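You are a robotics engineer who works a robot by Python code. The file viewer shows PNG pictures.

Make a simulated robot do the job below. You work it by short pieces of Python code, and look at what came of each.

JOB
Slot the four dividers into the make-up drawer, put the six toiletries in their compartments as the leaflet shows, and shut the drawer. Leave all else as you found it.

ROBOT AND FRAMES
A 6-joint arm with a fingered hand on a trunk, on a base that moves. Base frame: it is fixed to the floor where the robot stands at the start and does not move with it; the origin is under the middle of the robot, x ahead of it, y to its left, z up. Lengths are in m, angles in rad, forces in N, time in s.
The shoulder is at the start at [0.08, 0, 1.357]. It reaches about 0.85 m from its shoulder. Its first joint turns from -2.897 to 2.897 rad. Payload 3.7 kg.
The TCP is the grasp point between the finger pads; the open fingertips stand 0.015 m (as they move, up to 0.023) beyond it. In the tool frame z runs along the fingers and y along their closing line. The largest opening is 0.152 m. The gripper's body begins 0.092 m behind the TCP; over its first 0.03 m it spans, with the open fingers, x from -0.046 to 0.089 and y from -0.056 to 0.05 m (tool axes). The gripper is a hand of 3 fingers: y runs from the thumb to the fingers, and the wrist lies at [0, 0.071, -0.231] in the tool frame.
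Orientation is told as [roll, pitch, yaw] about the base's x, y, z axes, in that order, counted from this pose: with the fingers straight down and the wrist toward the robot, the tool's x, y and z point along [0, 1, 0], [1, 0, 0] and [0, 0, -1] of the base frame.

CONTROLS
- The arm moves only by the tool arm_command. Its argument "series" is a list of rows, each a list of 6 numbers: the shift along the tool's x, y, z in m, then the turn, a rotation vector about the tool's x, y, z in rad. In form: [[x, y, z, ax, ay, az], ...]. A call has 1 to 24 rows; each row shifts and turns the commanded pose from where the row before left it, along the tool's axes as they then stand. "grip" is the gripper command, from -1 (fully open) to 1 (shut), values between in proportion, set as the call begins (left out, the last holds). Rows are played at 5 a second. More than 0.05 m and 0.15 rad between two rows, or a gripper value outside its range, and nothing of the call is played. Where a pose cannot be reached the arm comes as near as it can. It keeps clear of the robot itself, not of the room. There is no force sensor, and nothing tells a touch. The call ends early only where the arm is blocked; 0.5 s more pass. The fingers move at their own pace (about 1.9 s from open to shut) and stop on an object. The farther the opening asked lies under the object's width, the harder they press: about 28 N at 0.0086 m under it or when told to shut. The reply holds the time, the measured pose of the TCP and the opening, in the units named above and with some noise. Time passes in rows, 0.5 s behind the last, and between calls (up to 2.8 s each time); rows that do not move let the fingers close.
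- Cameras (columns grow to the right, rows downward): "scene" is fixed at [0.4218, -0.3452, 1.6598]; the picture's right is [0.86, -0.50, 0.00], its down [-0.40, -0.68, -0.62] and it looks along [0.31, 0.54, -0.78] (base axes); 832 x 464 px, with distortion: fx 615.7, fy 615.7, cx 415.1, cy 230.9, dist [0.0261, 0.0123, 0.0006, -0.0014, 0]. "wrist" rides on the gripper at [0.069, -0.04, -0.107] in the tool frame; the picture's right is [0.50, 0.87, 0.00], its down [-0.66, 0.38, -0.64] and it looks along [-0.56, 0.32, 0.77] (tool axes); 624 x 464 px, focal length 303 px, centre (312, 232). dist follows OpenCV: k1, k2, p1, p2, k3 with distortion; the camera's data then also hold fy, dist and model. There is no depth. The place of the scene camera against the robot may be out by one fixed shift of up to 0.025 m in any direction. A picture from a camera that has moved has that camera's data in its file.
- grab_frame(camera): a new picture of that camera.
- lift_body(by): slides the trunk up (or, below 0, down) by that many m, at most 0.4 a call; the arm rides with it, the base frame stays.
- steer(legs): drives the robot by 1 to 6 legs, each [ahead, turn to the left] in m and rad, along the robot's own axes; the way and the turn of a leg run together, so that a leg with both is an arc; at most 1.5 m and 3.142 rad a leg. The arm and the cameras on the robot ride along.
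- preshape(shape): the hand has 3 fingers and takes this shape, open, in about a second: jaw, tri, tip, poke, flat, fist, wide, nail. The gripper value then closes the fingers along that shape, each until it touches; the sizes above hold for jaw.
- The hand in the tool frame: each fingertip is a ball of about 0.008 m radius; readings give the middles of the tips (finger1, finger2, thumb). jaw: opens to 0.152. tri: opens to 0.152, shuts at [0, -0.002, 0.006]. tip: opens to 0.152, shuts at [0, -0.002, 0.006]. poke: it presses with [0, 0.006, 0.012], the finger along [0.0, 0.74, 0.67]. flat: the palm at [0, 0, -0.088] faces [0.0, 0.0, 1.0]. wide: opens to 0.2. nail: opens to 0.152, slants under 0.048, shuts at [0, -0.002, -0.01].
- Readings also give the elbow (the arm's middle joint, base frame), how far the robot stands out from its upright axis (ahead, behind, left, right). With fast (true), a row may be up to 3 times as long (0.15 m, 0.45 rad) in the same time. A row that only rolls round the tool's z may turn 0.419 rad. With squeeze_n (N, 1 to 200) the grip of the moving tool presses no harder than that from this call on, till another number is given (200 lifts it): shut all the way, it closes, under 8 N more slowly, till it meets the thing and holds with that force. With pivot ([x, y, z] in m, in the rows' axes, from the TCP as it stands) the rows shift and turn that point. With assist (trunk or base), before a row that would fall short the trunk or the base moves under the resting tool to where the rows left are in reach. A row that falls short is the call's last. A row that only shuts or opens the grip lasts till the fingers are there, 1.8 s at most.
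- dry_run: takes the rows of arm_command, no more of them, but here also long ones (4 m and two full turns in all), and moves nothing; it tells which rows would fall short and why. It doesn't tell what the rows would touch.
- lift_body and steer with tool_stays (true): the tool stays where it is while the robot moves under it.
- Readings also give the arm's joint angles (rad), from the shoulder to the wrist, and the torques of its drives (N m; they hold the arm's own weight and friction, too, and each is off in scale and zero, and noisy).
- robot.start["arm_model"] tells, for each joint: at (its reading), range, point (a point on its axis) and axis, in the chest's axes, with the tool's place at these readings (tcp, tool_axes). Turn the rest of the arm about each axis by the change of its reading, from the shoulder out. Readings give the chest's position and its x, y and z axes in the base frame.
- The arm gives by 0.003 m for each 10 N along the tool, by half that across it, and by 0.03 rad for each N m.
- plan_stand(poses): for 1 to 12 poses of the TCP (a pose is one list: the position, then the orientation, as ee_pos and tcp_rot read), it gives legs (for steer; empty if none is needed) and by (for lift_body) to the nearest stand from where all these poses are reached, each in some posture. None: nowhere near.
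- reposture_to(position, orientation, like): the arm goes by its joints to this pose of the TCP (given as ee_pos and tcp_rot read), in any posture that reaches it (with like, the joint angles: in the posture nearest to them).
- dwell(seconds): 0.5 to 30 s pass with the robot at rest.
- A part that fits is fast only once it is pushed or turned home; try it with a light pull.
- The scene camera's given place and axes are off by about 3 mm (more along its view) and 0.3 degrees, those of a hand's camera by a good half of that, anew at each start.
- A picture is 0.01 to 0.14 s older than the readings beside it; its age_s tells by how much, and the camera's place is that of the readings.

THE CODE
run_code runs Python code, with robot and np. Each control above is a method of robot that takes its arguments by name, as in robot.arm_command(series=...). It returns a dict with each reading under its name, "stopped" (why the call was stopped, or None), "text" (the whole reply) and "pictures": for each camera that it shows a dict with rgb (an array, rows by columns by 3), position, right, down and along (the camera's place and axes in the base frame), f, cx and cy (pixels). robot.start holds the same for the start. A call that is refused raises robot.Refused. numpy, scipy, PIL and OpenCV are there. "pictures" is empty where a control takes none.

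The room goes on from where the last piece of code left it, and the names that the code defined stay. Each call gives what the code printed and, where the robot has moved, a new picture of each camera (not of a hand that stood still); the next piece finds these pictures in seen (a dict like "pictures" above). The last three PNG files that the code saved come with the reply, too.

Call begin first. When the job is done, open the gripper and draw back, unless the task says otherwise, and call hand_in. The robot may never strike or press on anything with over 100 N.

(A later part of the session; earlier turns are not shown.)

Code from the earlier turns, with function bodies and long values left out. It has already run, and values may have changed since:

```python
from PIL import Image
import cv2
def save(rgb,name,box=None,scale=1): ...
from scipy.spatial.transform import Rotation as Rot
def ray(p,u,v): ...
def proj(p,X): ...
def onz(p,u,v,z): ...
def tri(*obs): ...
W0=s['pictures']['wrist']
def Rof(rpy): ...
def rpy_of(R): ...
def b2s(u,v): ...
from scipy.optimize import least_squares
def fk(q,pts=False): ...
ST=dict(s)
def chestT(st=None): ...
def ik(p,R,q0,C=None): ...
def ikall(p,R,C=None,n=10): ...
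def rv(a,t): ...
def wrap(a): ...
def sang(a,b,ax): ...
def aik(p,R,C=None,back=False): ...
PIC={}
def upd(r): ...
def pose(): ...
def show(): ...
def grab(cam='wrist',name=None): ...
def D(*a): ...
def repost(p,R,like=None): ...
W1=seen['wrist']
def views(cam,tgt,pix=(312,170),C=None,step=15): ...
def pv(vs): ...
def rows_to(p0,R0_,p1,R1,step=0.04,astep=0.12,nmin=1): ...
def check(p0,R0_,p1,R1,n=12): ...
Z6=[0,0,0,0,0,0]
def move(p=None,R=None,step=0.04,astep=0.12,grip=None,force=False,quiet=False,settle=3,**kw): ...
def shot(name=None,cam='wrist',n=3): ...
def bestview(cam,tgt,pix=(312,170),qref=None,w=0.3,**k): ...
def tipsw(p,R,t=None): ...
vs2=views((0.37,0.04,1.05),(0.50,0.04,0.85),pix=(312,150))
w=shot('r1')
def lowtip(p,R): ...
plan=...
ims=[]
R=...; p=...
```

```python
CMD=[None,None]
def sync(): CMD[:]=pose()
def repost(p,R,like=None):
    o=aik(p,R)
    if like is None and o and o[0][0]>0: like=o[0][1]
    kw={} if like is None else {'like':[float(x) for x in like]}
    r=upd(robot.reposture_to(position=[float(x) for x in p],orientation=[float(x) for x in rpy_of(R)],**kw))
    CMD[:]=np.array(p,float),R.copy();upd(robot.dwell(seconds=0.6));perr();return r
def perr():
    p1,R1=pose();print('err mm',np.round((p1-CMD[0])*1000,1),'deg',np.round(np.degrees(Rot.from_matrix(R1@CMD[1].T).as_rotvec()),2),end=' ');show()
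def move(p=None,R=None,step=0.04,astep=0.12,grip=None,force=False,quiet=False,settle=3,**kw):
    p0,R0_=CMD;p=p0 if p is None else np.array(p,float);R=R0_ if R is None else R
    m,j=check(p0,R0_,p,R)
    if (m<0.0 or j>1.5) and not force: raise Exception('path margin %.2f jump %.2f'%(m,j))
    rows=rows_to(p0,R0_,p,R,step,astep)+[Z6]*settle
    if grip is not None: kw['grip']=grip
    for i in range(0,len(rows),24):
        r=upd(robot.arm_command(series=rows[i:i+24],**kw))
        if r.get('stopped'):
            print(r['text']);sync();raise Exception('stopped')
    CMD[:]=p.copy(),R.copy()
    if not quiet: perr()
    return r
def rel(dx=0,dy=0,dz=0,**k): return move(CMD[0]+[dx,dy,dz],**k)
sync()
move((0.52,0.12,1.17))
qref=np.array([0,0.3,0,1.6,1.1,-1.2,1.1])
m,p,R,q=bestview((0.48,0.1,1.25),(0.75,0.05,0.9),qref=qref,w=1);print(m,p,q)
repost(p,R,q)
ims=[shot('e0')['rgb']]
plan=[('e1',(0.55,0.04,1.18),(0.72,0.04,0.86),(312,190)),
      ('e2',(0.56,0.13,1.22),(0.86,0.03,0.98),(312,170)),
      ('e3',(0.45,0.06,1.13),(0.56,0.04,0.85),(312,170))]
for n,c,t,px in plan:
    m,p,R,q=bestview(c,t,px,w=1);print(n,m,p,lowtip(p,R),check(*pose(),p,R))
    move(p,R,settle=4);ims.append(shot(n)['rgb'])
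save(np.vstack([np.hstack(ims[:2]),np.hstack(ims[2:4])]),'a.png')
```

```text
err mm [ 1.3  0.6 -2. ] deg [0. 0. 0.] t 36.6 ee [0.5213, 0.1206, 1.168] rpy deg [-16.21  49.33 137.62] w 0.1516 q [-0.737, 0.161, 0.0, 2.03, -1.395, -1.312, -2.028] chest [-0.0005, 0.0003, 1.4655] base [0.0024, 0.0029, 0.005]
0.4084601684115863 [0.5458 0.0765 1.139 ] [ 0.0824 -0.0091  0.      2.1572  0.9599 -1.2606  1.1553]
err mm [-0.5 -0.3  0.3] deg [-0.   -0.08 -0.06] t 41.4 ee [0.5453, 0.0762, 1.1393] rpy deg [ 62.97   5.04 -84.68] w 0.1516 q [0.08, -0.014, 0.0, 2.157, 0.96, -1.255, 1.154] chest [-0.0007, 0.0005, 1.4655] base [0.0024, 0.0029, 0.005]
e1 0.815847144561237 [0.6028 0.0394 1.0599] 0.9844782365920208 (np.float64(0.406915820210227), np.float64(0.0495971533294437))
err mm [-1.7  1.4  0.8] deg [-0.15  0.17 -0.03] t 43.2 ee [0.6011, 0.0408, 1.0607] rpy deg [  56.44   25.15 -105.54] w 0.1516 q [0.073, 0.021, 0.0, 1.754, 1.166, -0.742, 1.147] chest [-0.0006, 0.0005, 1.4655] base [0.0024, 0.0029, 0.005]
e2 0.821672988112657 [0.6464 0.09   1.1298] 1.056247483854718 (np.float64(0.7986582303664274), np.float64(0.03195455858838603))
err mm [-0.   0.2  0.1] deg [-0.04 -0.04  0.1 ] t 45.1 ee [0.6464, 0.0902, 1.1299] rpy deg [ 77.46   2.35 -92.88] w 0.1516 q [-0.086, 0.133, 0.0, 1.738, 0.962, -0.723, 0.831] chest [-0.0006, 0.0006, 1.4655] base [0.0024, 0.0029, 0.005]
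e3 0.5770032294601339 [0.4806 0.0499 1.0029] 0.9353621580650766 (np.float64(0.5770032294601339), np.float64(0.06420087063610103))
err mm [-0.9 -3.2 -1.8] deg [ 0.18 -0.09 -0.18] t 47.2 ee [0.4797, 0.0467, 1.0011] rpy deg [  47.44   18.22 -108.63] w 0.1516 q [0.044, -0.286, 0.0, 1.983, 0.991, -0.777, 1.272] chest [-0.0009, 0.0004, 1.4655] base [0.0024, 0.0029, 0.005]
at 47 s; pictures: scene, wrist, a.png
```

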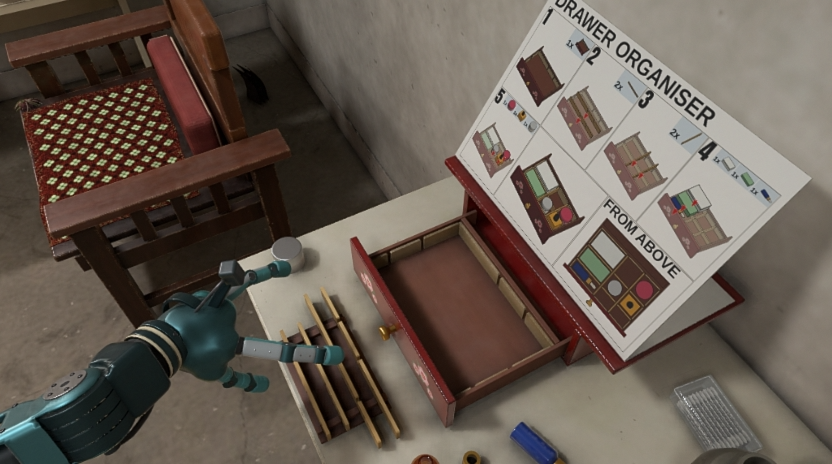

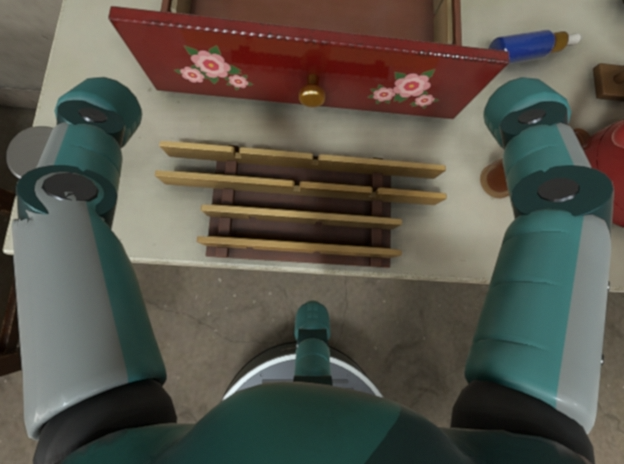

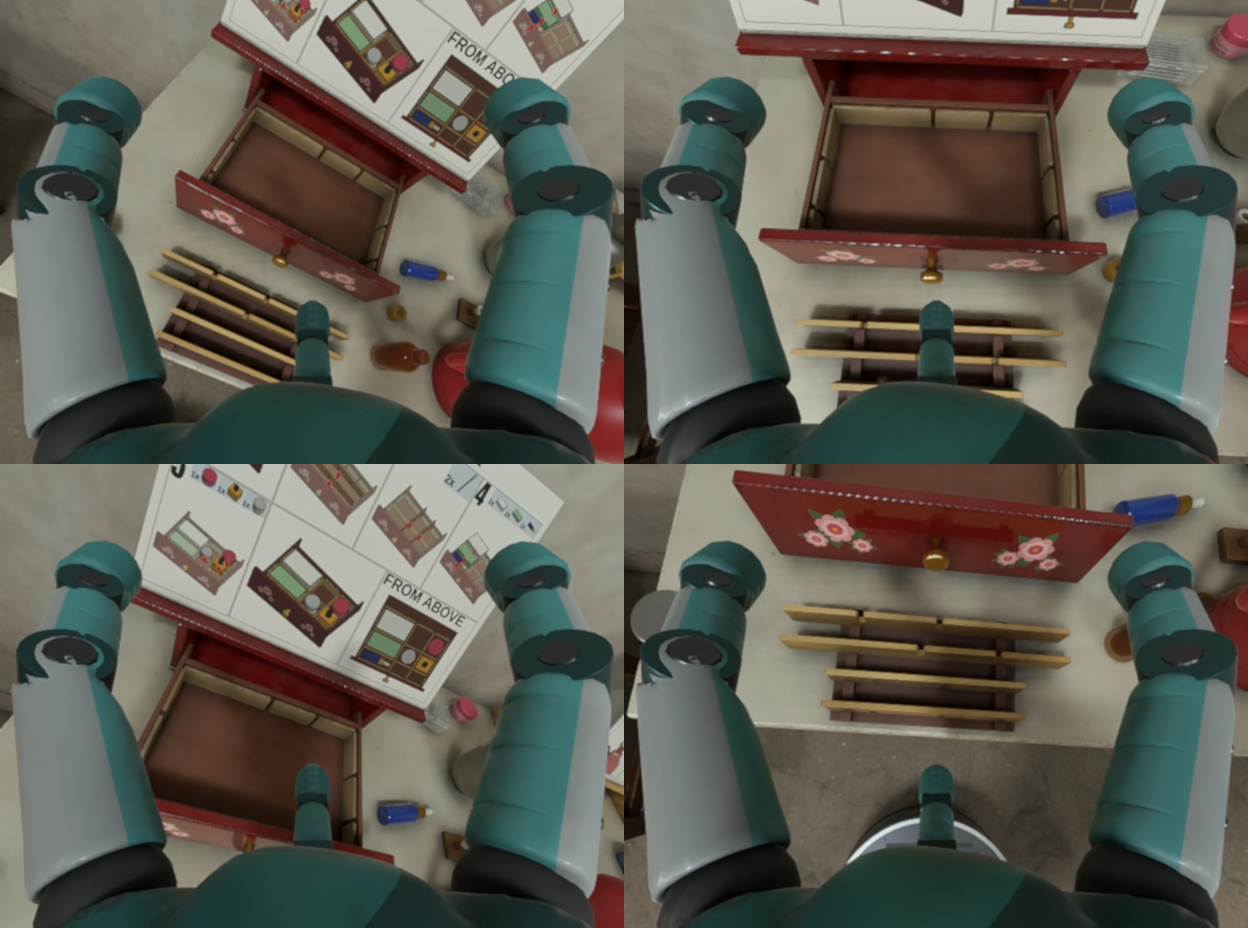

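```python
import pickle
names=['s0','d1','d2','d3','l1','l2','e0','e1','e2','e3','r1','r2','v3']
# hand mask: pixels that barely change between wrist views
hm=np.zeros((464,624),np.uint8)
cv2.fillPoly(hm,[np.array([(50,100),(70,76),(110,72),(146,100),(140,140),(126,170),(124,230),(172,380),(182,420),(245,380),(290,378),(292,296),(334,296),(336,378),(400,385),(450,420),(462,370),(490,250),(502,175),(498,150),(480,115),(490,80),(535,72),(574,100),(574,135),(592,165),(616,175),(616,464),(10,464),(10,175),(35,160)])],1)
sift=cv2.SIFT_create(contrastThreshold=0.02)
FE={}
for n in names:
    g=cv2.cvtColor(PIC[n]['rgb'],cv2.COLOR_RGB2GRAY);g2=cv2.resize(g,None,fx=2,fy=2,interpolation=cv2.INTER_CUBIC)
    mk=None if n=='s0' else cv2.resize(1-hm,None,fx=2,fy=2,interpolation=cv2.INTER_NEAREST)
    k,d=sift.detectAndCompute(g2,mk);FE[n]=((np.array([x.pt for x in k])-0.5)/2,d)
bf=cv2.BFMatcher();P3=[]
for a,b in [('l1','e2'),('l2','e2'),('l1','l2'),('e0','l1')]:
    for m1,m2 in bf.knnMatch(FE[a][1],FE[b][1],k=2):
        if m1.distance<.7*m2.distance:
            X,e=tri((PIC[a],*FE[a][0][m1.queryIdx]),(PIC[b],*FE[b][0][m1.trainIdx]))
            if e[0]<.003 and X[2]>.93: P3.append(X)
P3=np.array(P3);print(len(P3),P3.min(0),P3.max(0))
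ok=np.ones(len(P3),bool)
for it in range(6):
    c=P3[ok].mean(0);n_=np.linalg.svd(P3[ok]-c)[2][2];d_=(P3-c)@n_;ok=np.abs(d_)<max(.004,2*np.std(d_[ok]))
print(c,n_,ok.sum(),d_[ok].std())
LC,LN=c,n_*np.sign(n_[2])
def rect(p,O,U,V,nu,nv,res):
    uu,vv=np.meshgrid(np.arange(nu)*res,np.arange(nv)*res)
    X=O+uu.reshape(-1,1)*U+vv.reshape(-1,1)*V
    px=proj(p,X).astype(np.float32);z=(X-p['position'])@p['along'];px[z<0.01]=-100
    mx,my=px[:,0].reshape(nv,nu),px[:,1].reshape(nv,nu)
    im=cv2.remap(p['rgb'],mx,my,cv2.INTER_CUBIC)
    valid=np.ones(p['rgb'].shape[:2],np.uint8) if p['rgb'].shape[1]>700 else 1-hm
    return im,cv2.remap(valid,mx,my,cv2.INTER_NEAREST)
LU=np.cross([0,0,1],LN);LU/=np.linalg.norm(LU);LU*=-np.sign(LU[1]);LV=np.cross(LU,LN);LV*=-np.sign(LV[2])
LO=LC-0.24*LU-0.22*LV
ims=[rect(PIC[n],LO,LU,LV,480,340,.001)[0] for n in ['s0','l1','l2','e2']]
save(np.vstack([np.hstack(ims[:2]),np.hstack(ims[2:4])]),'a.png',None,1.5)
```

```text
900 [ 0.5011 -0.1952  0.9305] [1.0005 0.256  1.2409]
[0.8903 0.0071 1.0549] [ 0.8646 -0.0225 -0.502 ] 675 0.004331015242668502
at 47 s; pictures: a.png
```

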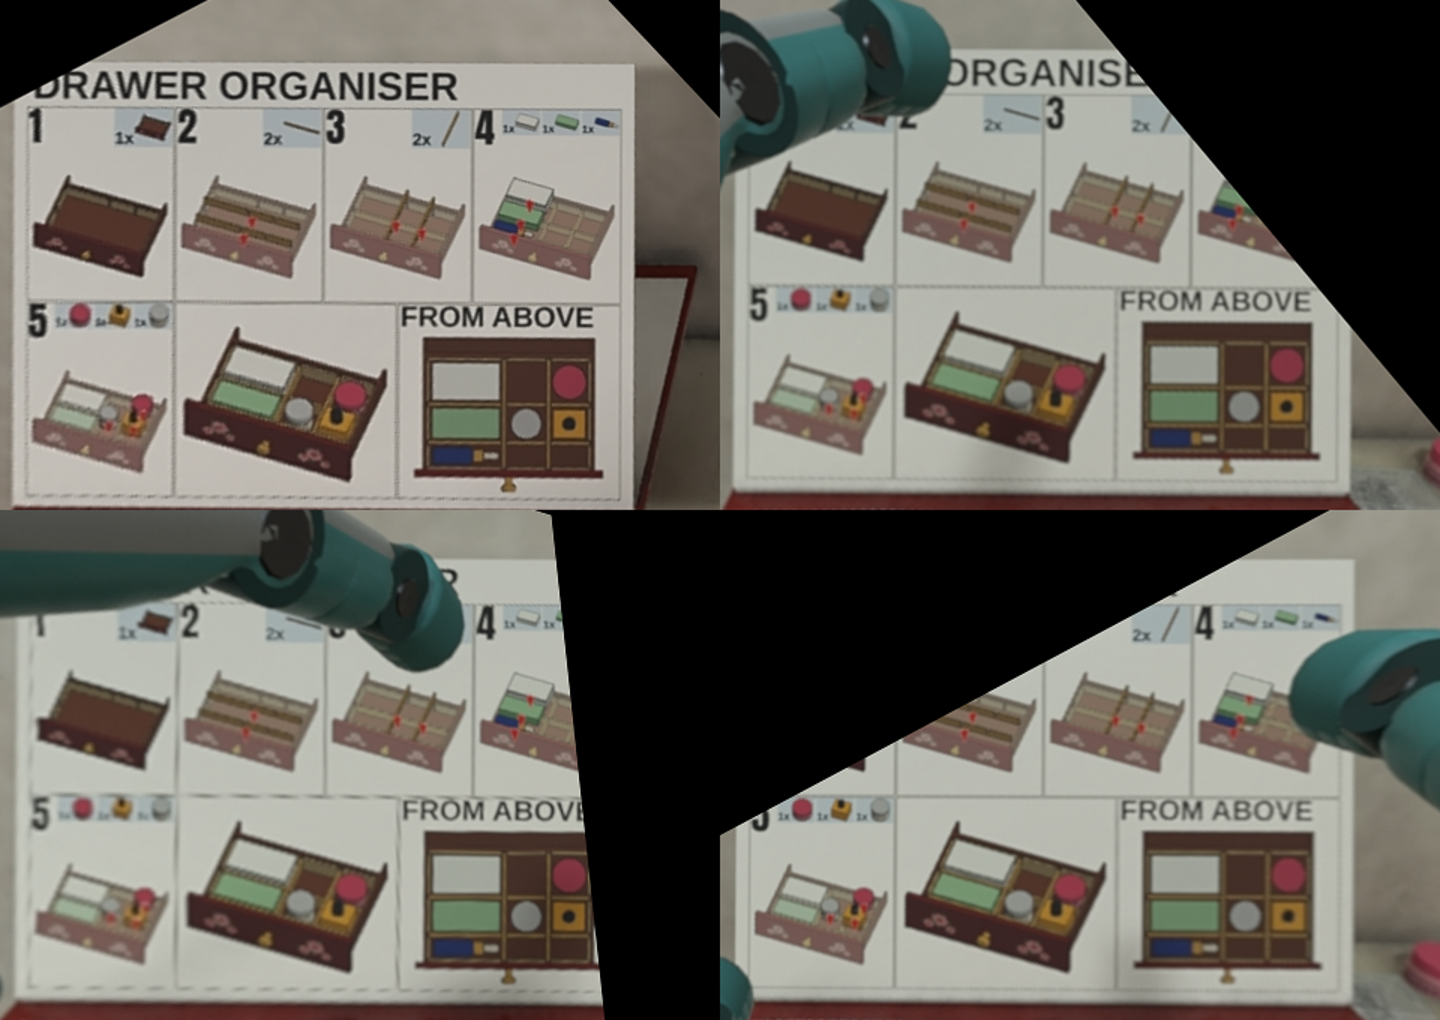

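```python
def hp(im):
    g=cv2.cvtColor(im,cv2.COLOR_RGB2GRAY).astype(np.float32);return cv2.GaussianBlur(g,(0,0),1.0)
def planematch(ref,others,O,U,V,nu,nv,res,roi=None,half=14,srch=18,npts=70,thr=.85):
    im,va=rect(PIC[ref],O,U,V,nu,nv,res);g=hp(im)
    mk=cv2.erode(va,np.ones((2*half+3,)*2,np.uint8),borderValue=0)
    if roi is not None: mk=mk*roi
    pts=cv2.goodFeaturesToTrack(g,npts,0.05,14,mask=mk,blockSize=15)[:,0].astype(int)
    tr=[{ref:proj(PIC[ref],O+u*res*U+v*res*V)[0]} for u,v in pts]
    for n in others:
        im2,va2=rect(PIC[n],O,U,V,nu,nv,res);g2=np.pad(hp(im2),srch+half);va2=np.pad(va2,srch+half)
        for t,(u,v) in zip(tr,pts):
            c=cv2.matchTemplate(g2[v:v+2*(srch+half)+1,u:u+2*(srch+half)+1],g[v-half:v+half+1,u-half:u+half+1],cv2.TM_CCOEFF_NORMED)
            j,i=np.unravel_index(c.argmax(),c.shape)
            if c[j,i]<thr or min(i,j)==0 or max(i,j)==2*srch: continue
            if va2[v+j:v+j+2*half+1,u+i:u+i+2*half+1].min()==0: continue
            P=c[j-1:j+2,i-1:i+2].astype(float);gx=(P[1,2]-P[1,0])/2;gy=(P[2,1]-P[0,1])/2
            H=np.array([[P[1,2]-2*P[1,1]+P[1,0],(P[2,2]-P[2,0]-P[0,2]+P[0,0])/4],[0,P[2,1]-2*P[1,1]+P[0,1]]]);H[1,0]=H[0,1]
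            dd=-np.linalg.solve(H,[gx,gy])
            if np.abs(dd).max()>1: continue
            t[n]=proj(PIC[n],O+(u+i-srch+dd[0])*res*U+(v+j-srch+dd[1])*res*V)[0]
    return [t for t in tr if len(t)>=3]
roi=np.zeros((340,480),np.uint8);roi[55:325,20:405]=1
TR=planematch('s0',['d1','d2','d3','l1','l2','e0','e1','e2','v3'],LO,LU,LV,480,340,.001,roi)
print(len(TR),{n:sum(n in t for t in TR) for n in names})
# drawer front
print(tri((PIC['e3'],210,63),(PIC['r1'],141,204)),tri((PIC['e3'],412,86),(PIC['r2'],198,12)))
```

```text
44 {'s0': 44, 'd1': 1, 'd2': 0, 'd3': 2, 'l1': 43, 'l2': 41, 'e0': 18, 'e1': 1, 'e2': 37, 'e3': 0, 'r1': 0, 'r2': 0, 'v3': 8}
(array([0.6275, 0.126 , 0.9007]), array([0.0001, 0.0001])) (array([ 0.5795, -0.0216,  0.955 ]), array([0.0002, 0.0002]))
at 47 s; pictures: none, as the robot has not moved
```

```python
FO=np.array([0.627,0.22,0.96]);FU=np.array([-0.03,-1,0]);FU/=np.linalg.norm(FU);FV=np.array([0,0,-1.])
ims=[rect(PIC[n],FO,FU,FV,700,280,.0005)[0] for n in ['e3','r1','r2','s0','e0','d3']]
save(np.vstack([np.hstack(ims[:2]),np.hstack(ims[2:4]),np.hstack(ims[4:6])]),'a.png',None,1)
```

```text
at 47 s; pictures: a.png
```

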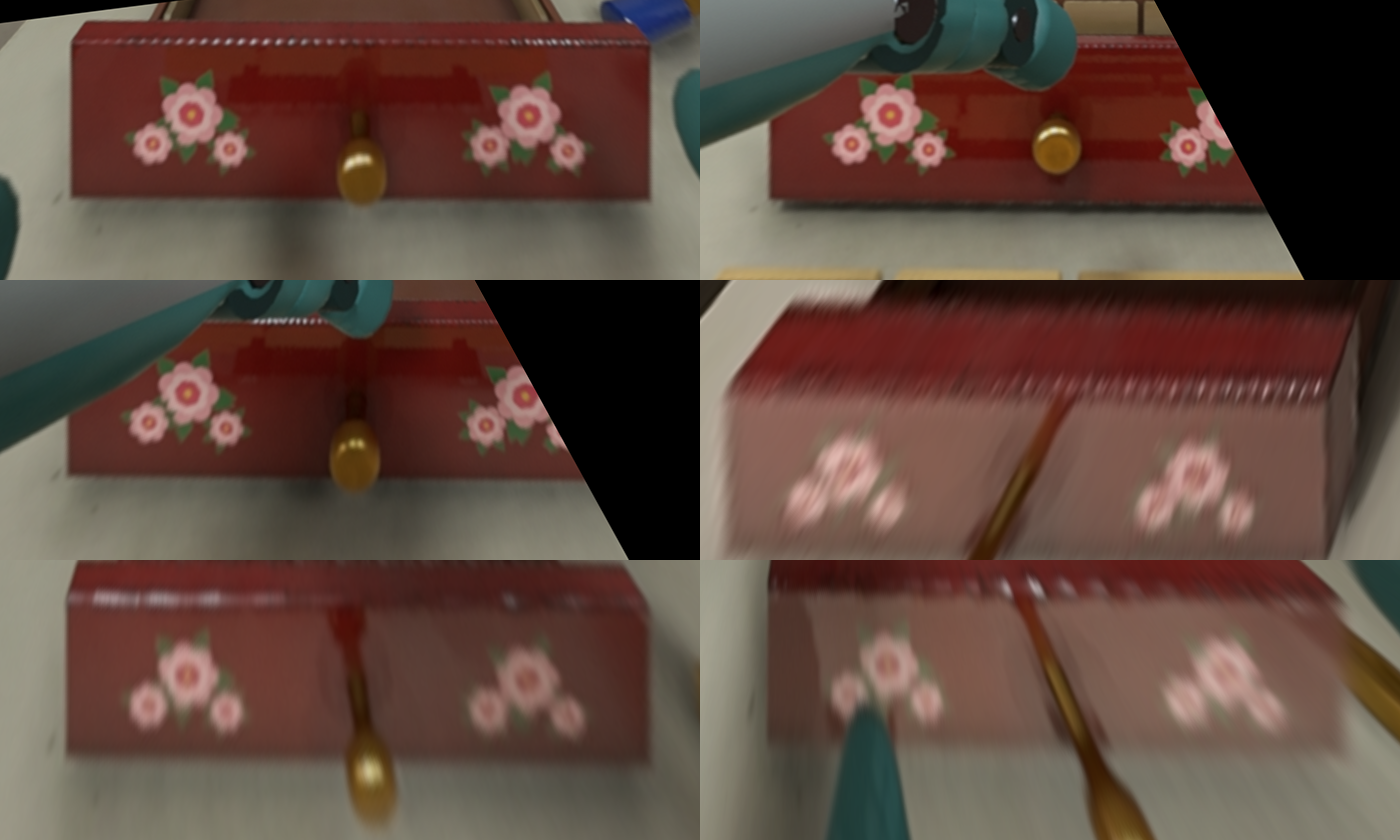

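```python
roi=np.zeros((280,700),np.uint8);roi[80:170,130:250]=1;roi[80:170,465:590]=1
TF=planematch('e3',['r1','r2','e0','d3','d1'],FO,FU,FV,700,280,.0005,roi,half=18,srch=14,npts=16,thr=.75)
print(len(TF),{n:sum(n in t for t in TF) for n in names})
from scipy.sparse import lil_matrix
def corrcam(p,x,dp=None):
    q=dict(p);Rc=np.array([p['right'],p['down'],p['along']]).T
    pos=np.array(p['position'])+Rc@x[:3];Rn=Rc@Rot.from_rotvec(x[3:6]).as_matrix()
    if dp is not None: pos=pos+dp[:3];Rn=Rot.from_rotvec(dp[3:]).as_matrix()@Rn
    q['position']=pos;q['right'],q['down'],q['along']=Rn.T;return q
def ba(tracks,verbose=True):
    vn=sorted({n for t in tracks for n in t if n!='s0'})
    X0=np.array([tri(*[(PIC[n],*uv) for n,uv in t.items() if n!='s0' or len(t)<3])[0] for t in tracks])
    idx={n:[i for i,t in enumerate(tracks) if n in t] for n in vn+['s0']}
    uv={n:np.array([tracks[i][n] for i in idx[n]]) for n in idx}
    def f(x):
        xw,xs=x[:6],x[6:12];dp=x[12:12+6*len(vn)].reshape(-1,6);X=x[12+6*len(vn):].reshape(-1,3)
        r=[xw[:3]/.002,xw[3:]/.003,xs[:3]/.025,xs[3:]/.005,(dp[:,:3]/.0003).ravel(),(dp[:,3:]/.0006).ravel()]
        for k,n in enumerate(vn): r.append(((proj(corrcam(PIC[n],xw,dp[k]),X[idx[n]])-uv[n])/.25).ravel())
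        r.append(((proj(corrcam(PIC['s0'],xs),X[idx['s0']])-uv['s0'])/.25).ravel())
        return np.concatenate(r)
    x0=np.r_[np.zeros(12+6*len(vn)),X0.ravel()]
    r=least_squares(f,x0,x_scale=1e-3,max_nfev=30);r=least_squares(f,r.x,x_scale=1e-3,loss='soft_l1',max_nfev=30)
    sd=np.sqrt(np.diag(np.linalg.inv(r.jac.T@r.jac)))
    print('wrist',r.x[:6],sd[:6]);print('scene',r.x[6:12],sd[6:12]);print('rms',np.sqrt(np.mean(r.fun[12+6*len(vn):]**2))*.25)
    print(dict(zip(vn,np.round(r.x[12:12+6*len(vn)].reshape(-1,6)*1000,1).tolist())))
    return r.x[:6],r.x[6:12],r.x[12+6*len(vn):].reshape(-1,3)
XW,XS,XP=ba(TR+TF)
print(XP[len(TR):])
```

```text
16 {'s0': 0, 'd1': 10, 'd2': 0, 'd3': 10, 'l1': 0, 'l2': 0, 'e0': 16, 'e1': 0, 'e2': 0, 'e3': 16, 'r1': 10, 'r2': 13, 'v3': 0}
wrist [ 0.0001  0.001  -0.002   0.0038 -0.001  -0.0007] [0.0004 0.0005 0.0006 0.001  0.001  0.001 ]
scene [ 0.0067 -0.0034 -0.0113  0.0046  0.0022 -0.0019] [0.0024 0.002  0.0015 0.0021 0.0028 0.002 ]
rms 0.07567728643132847
{'d1': [0.3, -0.3, -0.5, -0.3, -0.3, -0.1], 'd3': [0.0, -0.0, -0.0, -0.0, 0.1, -0.0], 'e0': [0.2, -1.4, 0.4, -0.1, -2.3, -0.8], 'e1': [0.1, 0.3, 0.1, 0.2, -0.2, 0.4], 'e2': [-0.3, 0.0, -0.2, 0.5, 0.5, -0.1], 'e3': [-0.2, 0.3, 0.2, 0.5, 0.0, -0.2], 'l1': [-0.1, 0.2, -0.2, -0.0, 0.4, 0.2], 'l2': [0.2, -0.1, 0.0, -1.0, -0.1, -0.0], 'r1': [-0.1, 0.5, 0.3, 0.1, -0.1, 0.5], 'r2': [-0.1, -0.7, -0.2, -0.2, 0.2, -0.3], 'v3': [-0.0, 0.1, 0.1, 0.3, -0.2, 0.2]}
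[[ 0.6199 -0.0277  0.8999]
 [ 0.6187 -0.0527  0.8891]
 [ 0.6253  0.1395  0.8999]
 [ 0.6187 -0.0596  0.896 ]
 [ 0.6246  0.1177  0.888 ]
 [ 0.6255  0.1455  0.8894]
 [ 0.6243  0.1067  0.8864]
 [ 0.6251  0.1339  0.8884]
 [ 0.6199 -0.0245  0.8888]
 [ 0.6254  0.1474  0.882 ]
 [ 0.6249  0.1254  0.9059]
 [ 0.6241  0.1087  0.8787]
 [ 0.6194 -0.0354  0.8902]
 [ 0.6243  0.1013  0.8917]
 [ 0.6246  0.1173  0.9145]
 [ 0.6193 -0.0416  0.906 ]]
at 47 s; pictures: none, as the robot has not moved
```

```python
def CC(p):
    if isinstance(p,str): p=PIC[p]
    return corrcam(p,XS if p['rgb'].shape[1]>700 else XW)
from PIL import ImageDraw
def ortho(p,z,x0,x1,y0,y1,res=.0004,grid=.01,ang=0,org=(0,0),gain=1):
    # image: right = -y, up = +x
    p=CC(p);c,s_=np.cos(ang),np.sin(ang);ex=np.array([c,s_,0]);ey=np.array([-s_,c,0])
    O=np.array([org[0],org[1],z])+x1*ex+y1*ey
    im,va=rect(p,O,-ey,-ex,int((y1-y0)/res),int((x1-x0)/res),res)
    im=Image.fromarray(np.clip(im*float(gain),0,255).astype(np.uint8));d=ImageDraw.Draw(im)
    if grid:
        for x in np.arange(np.ceil(x0/grid-1e-6),x1/grid)*grid:
            v=(x1-x)/res;d.line([(0,v),(8,v)],fill=(255,255,0));d.text((10,v-5),'%.0f'%(x*1000),fill=(255,255,0))
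            for y in np.arange(np.ceil(y0/grid-1e-6),y1/grid)*grid:
                u=(y1-y)/res;d.rectangle([u-.5,v-.5,u+.5,v+.5],fill=(0,255,255))
        for k,y in enumerate(np.arange(np.ceil(y0/grid-1e-6),y1/grid)*grid):
            u=(y1-y)/res;d.line([(u,0),(u,8)],fill=(255,255,0))
            if grid/res>28 or k%2==0: d.text((u-8,10),'%.0f'%(y*1000),fill=(255,255,0))
    return np.array(im)
def tile(ims,nc,name='a.png',scale=1):
    while len(ims)%nc: ims=ims+[ims[0]*0]
    save(np.vstack([np.hstack(ims[i:i+nc]) for i in range(0,len(ims),nc)]),name,None,scale)
print(tri((CC('e3'),156,172),(CC('r2'),244,304),(CC('r1'),216,288)))
tile([ortho(n,0.895,0.45,0.59,-0.12,0.18) for n in ['e3','r2','r1','s0','e1','d1']],2)
tile([ortho(n,0.90,0.61,0.83,-0.12,0.18) for n in ['e1','d1','d2','s0']],2,'b.png')
```

```text
(array([0.5384, 0.1703, 0.8781]), array([0.001 , 0.0011, 0.0004]))
at 47 s; pictures: a.png, b.png
```

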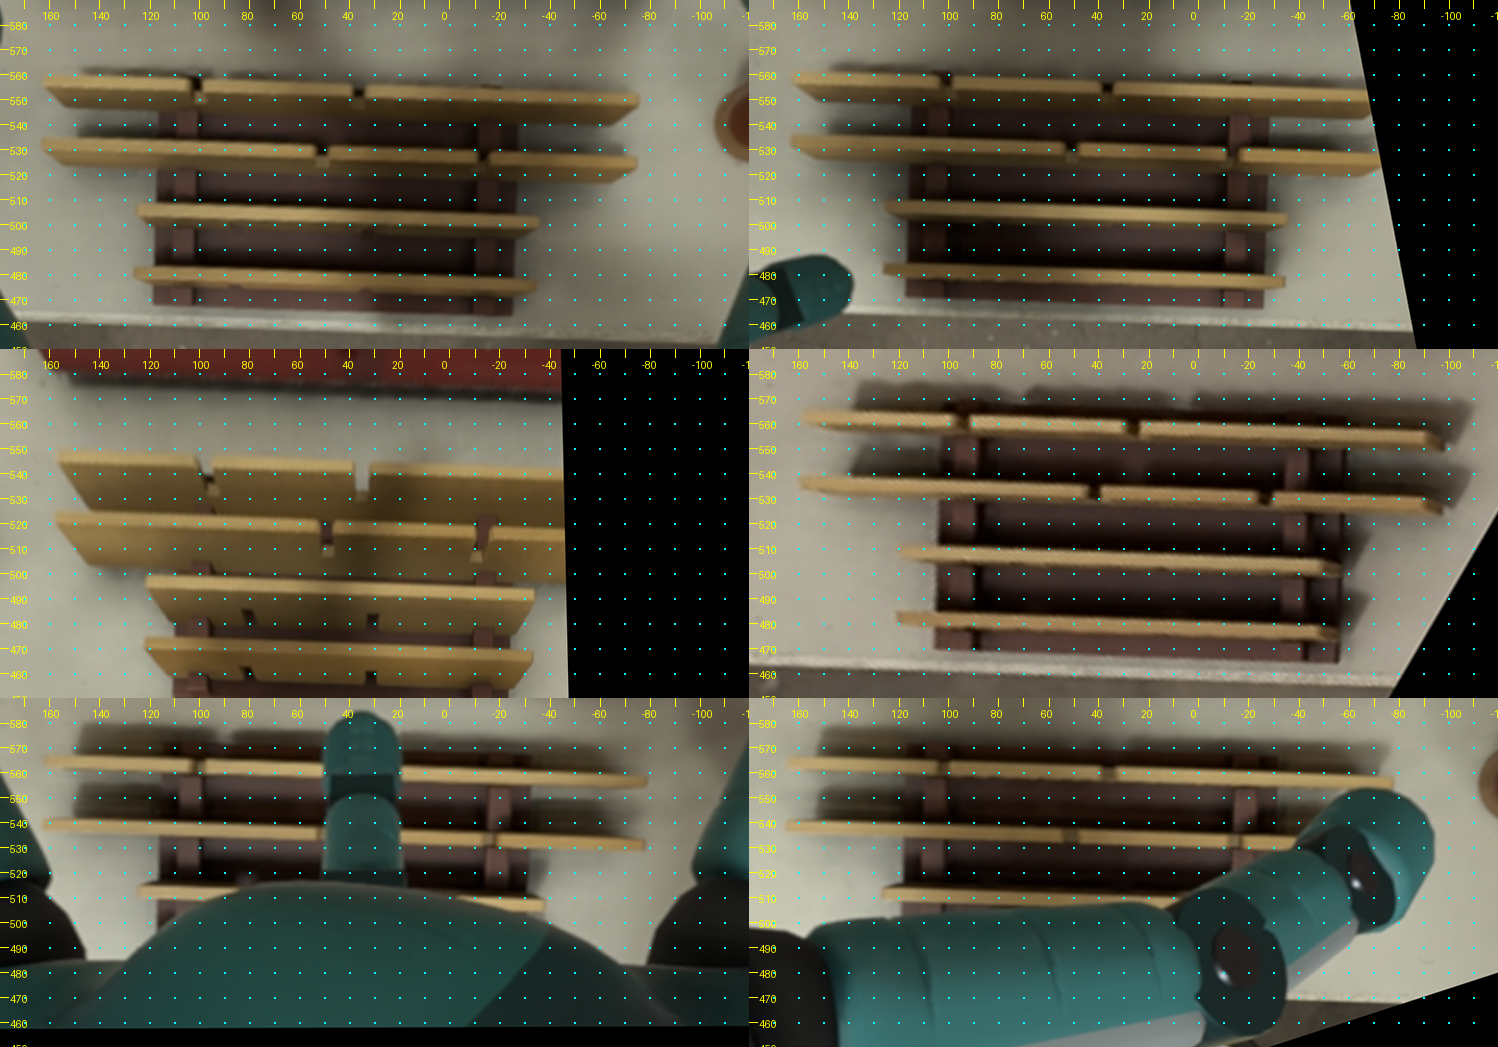

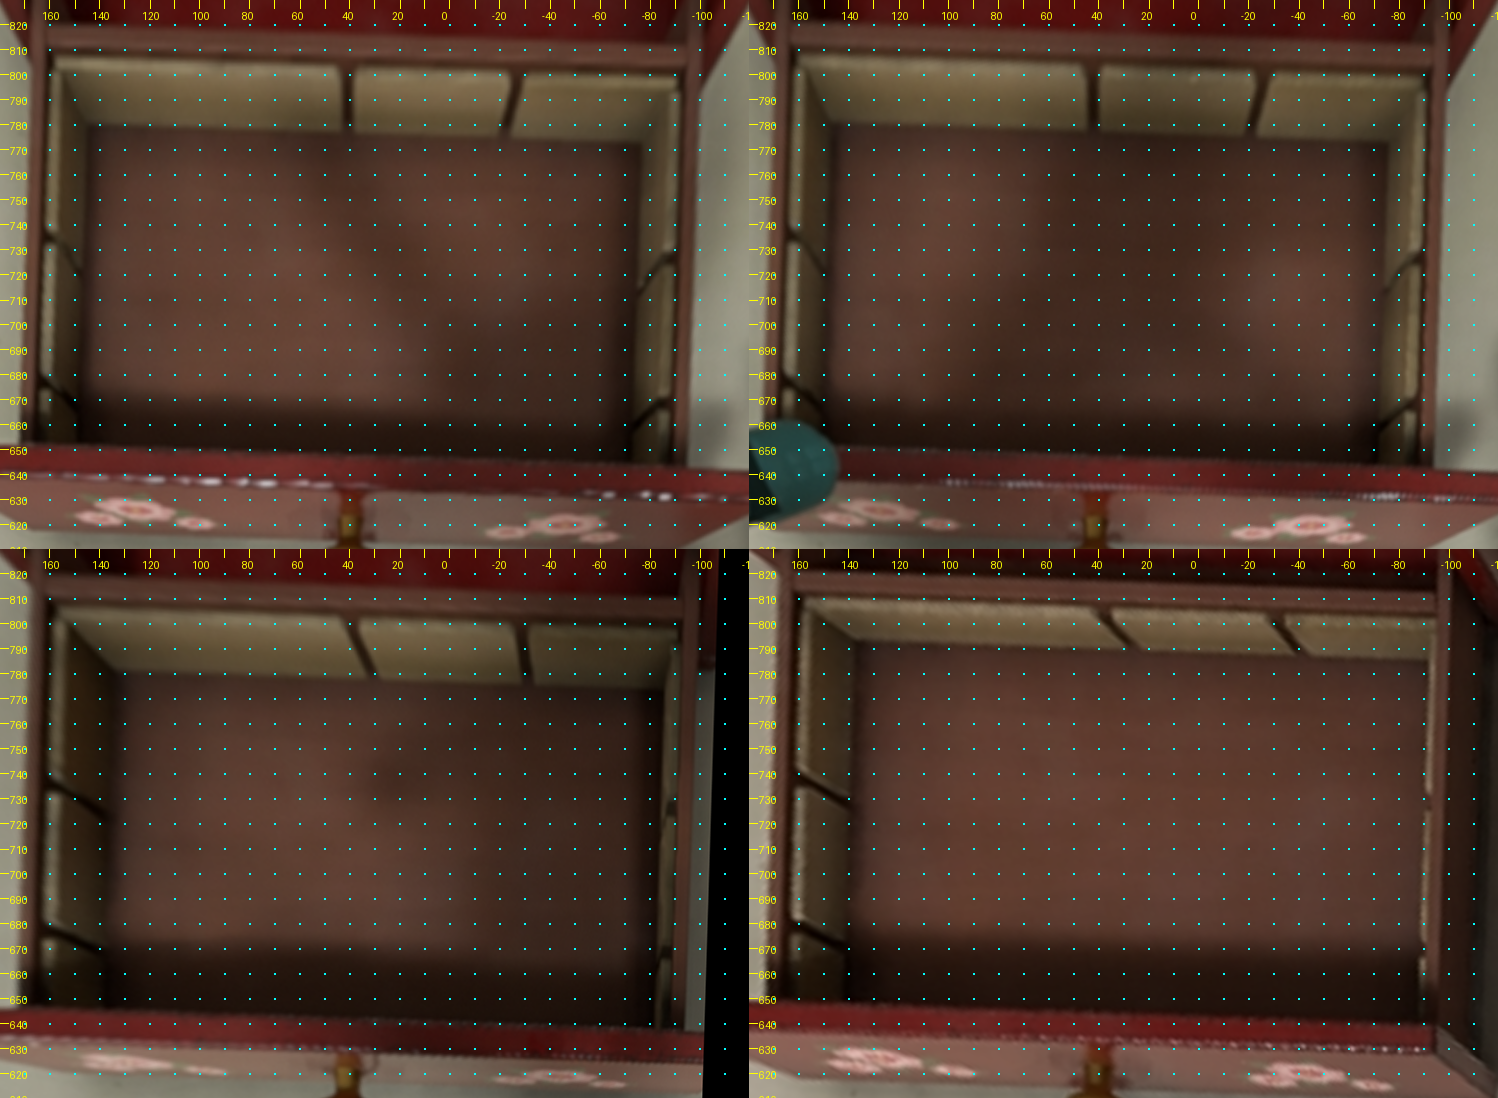

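```python
def triO(z,*obs):
    o=[]
    for n,x,y in obs:
        p=CC(n);o.append((p,*proj(p,[x/1000,y/1000,z])[0]))
    X,e=tri(*o);return np.round(X*1000,1),np.round(e*1000,1)
print('d4 notch L',triO(.895,('e3',557,101.5),('r2',558.5,101.5),('r1',545.5,98),('s0',562,94.5),('e1',563,101),('d1',562.5,102.5)))
print('d3 notch R',triO(.895,('e3',527.5,-15),('r2',528.5,-14.5),('r1',517,-15),('s0',530.5,-26.5),('e1',533.5,-17),('d1',533,-16)))
print('back groove 1',triO(.9,('e1',803,40.5),('d1',803,42.5),('d2',802,38.5),('s0',806,38)))
print('left groove',triO(.9,('e1',735,160.5),('d1',735,163),('d2',734.5,159),('s0',740,160)))
print('floor BL',triO(.9,('e1',780,145),('d1',780,148),('d2',782,134),('s0',793.5,138)))
print('table corner',tri((CC('s0'),236,261),(CC(W0),283,167),(CC(W1),290,129)))
```

```text
d4 notch L (array([564.4, 105. , 878.4]), array([0.4, 1.1, 0.6, 1.1, 0.6, 1.5]))
d3 notch R (array([532.7, -19.6, 878.6]), array([0.4, 1.1, 0.8, 0.1, 0.6, 0.7]))
back groove 1 (array([809.4,  41.6, 892.5]), array([1.1, 1. , 0.8, 0.3]))
left groove (array([742.2, 166.7, 889.7]), array([1.6, 0.9, 1.8, 1.9]))
floor BL (array([810.1, 160.6, 863.8]), array([1.9, 1.4, 0.4, 0.7]))
table corner (array([0.4702, 0.3113, 0.8401]), array([0.0031, 0.0029, 0.0015]))
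at 47 s; pictures: none, as the robot has not moved
```

```python
for c,t in [((0.42,-0.0,1.15),(0.15,-0.45,0.0)),((0.42,0.1,1.15),(0.05,0.3,0.0)),((0.42,0.1,1.15),(0.0,0.0,0.7))]:
    vs=views(c,t,(312,170));print();pv([v for v in vs if v[3][6]>0 and v[3][5]<0])
print(onz(CC(W1),168,318,0.0),onz(CC(W1),168,318,0.3),onz(CC(W0),168,335,0.0),onz(CC(W0),168,335,0.3))
```

```text
0 0.17 [ 0.3748 -0.0476  1.0365] [  21.  -10. -112.] toolz [ 0.27 -0.29 -0.92] wrist [ 0.29 -0.05  1.26] [ 0.22 -0.14  0.    2.39  0.49 -1.82  1.79]
1 0.15 [ 0.3747 -0.0432  1.0348] [  27.  -11. -126.] toolz [ 0.27 -0.41 -0.87] wrist [ 0.27 -0.01  1.25] [ 0.03 -0.23  0.    2.42  0.22 -1.56  2.03]
2 0.19 [ 0.3757 -0.039   1.0329] [  34.   -9. -141.] toolz [ 0.24 -0.52 -0.82] wrist [0.27 0.04 1.23] [-0.19 -0.25  0.    2.38 -0.13 -1.38  2.37]
3 0.27 [ 0.3779 -0.0353  1.0309] [  39.   -6. -155.] toolz [ 0.18 -0.61 -0.77] wrist [0.27 0.08 1.22] [-0.38 -0.22  0.    2.28 -0.48 -1.35  2.73]

0 0.19 [0.3661 0.1111 1.031 ] [  7.  24. -91.] toolz [ 0.13  0.4  -0.91] wrist [ 0.33 -0.05  1.21] [ 0.18 -0.07  0.    2.12  1.18 -1.81  1.87]
1 0.31 [0.3642 0.1152 1.0323] [   5.   19. -106.] toolz [ 0.17  0.29 -0.94] wrist [ 0.31 -0.02  1.23] [ 0.07 -0.15  0.    2.26  0.97 -1.62  2.08]
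2 0.22 [0.3635 0.1198 1.0333] [   5.   14. -120.] toolz [ 0.19  0.17 -0.97] wrist [0.29 0.02 1.24] [-0.11 -0.19  0.    2.35  0.67 -1.45  2.36]
3 0.19 [0.364  0.1244 1.034 ] [   5.    9. -134.] toolz [ 0.17  0.04 -0.98] wrist [0.28 0.06 1.25] [-0.32 -0.18  0.    2.38  0.29 -1.39  2.71]

[ 0.4583 -1.6049  0.    ] [ 0.4491 -1.1011  0.3   ] [ 0.4999 -1.6229  0.    ] [ 0.4785 -1.0649  0.3   ]
at 47 s; pictures: none, as the robot has not moved
```

```python
move(CMD[0]+[-0.03,0,0.04],quiet=True)
ims=[]
for n,c,t in [('f1',(0.42,-0.0,1.15),(0.15,-0.45,0.0)),('f2',(0.42,0.1,1.15),(0.05,0.3,0.0))]:
    m,p,R,q=bestview(c,t,(312,170),w=1);move(p,R);ims.append(shot(n)['rgb'])
tile(ims,2,scale=1.3)
```

```text
err mm [-0.3 -1.3 -0.7] deg [ 0.07 -0.11 -0.32] t 50.2 ee [0.3745, -0.0489, 1.0358] rpy deg [  21.26  -10.37 -111.84] w 0.1516 q [0.218, -0.143, 0.0, 2.391, 0.483, -1.81, 1.791] chest [-0.0006, 0.0005, 1.4667] base [0.0024, 0.0029, 0.005]
err mm [0.7 1.2 0.2] deg [-0.01 -0.04 -0.  ] t 52.1 ee [0.3654, 0.115, 1.0321] rpy deg [   5.5    20.68 -101.3 ] w 0.1516 q [0.11, -0.129, 0.0, 2.215, 1.047, -1.681, 1.998] chest [-0.0005, 0.0002, 1.4667] base [0.0024, 0.0029, 0.005]
at 52 s; pictures: scene, wrist, a.png
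```

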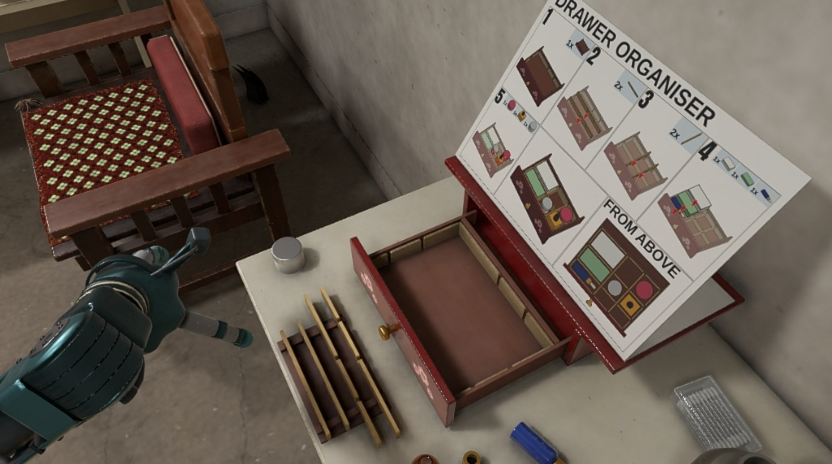

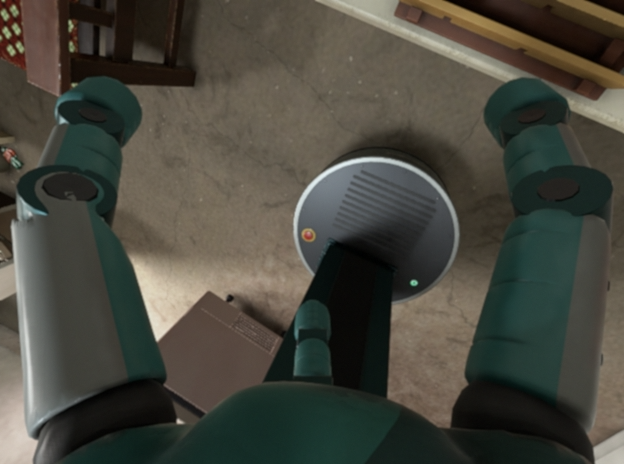

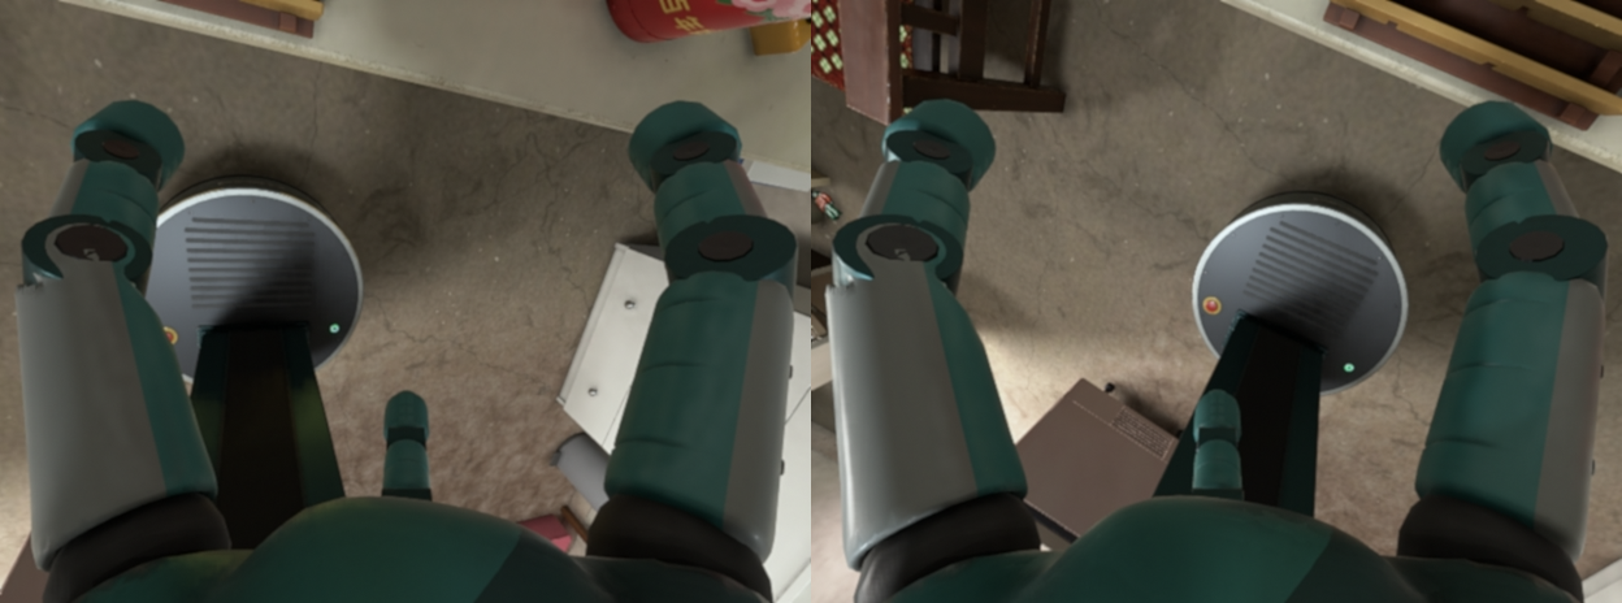

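```python
tile([ortho(n,0.0,-1.0,1.0,-1.4,1.2,res=.004,grid=.2) for n in ['f1','f2',W0,'v3']],2)
for z in [.2,.25,.3]:
    print(z,[onz(CC('f2'),u,v,z)[:2] for u,v in [(332,242),(394,269),(377,158),(295,228),(459,230)]])
```

```text
0.2 [array([-0.0935,  0.1083]), array([-0.0897, -0.1273]), array([0.2357, 0.0873]), array([-0.1038,  0.2508]), array([ 0.131 , -0.2373])]
0.25 [array([-0.0664,  0.1077]), array([-0.0628, -0.1155]), array([0.2455, 0.0879]), array([-0.0762,  0.2427]), array([ 0.1462, -0.2197])]
0.3 [array([-0.0394,  0.1071]), array([-0.036 , -0.1037]), array([0.2552, 0.0884]), array([-0.0486,  0.2347]), array([ 0.1615, -0.2021])]
at 52 s; pictures: a.png
```

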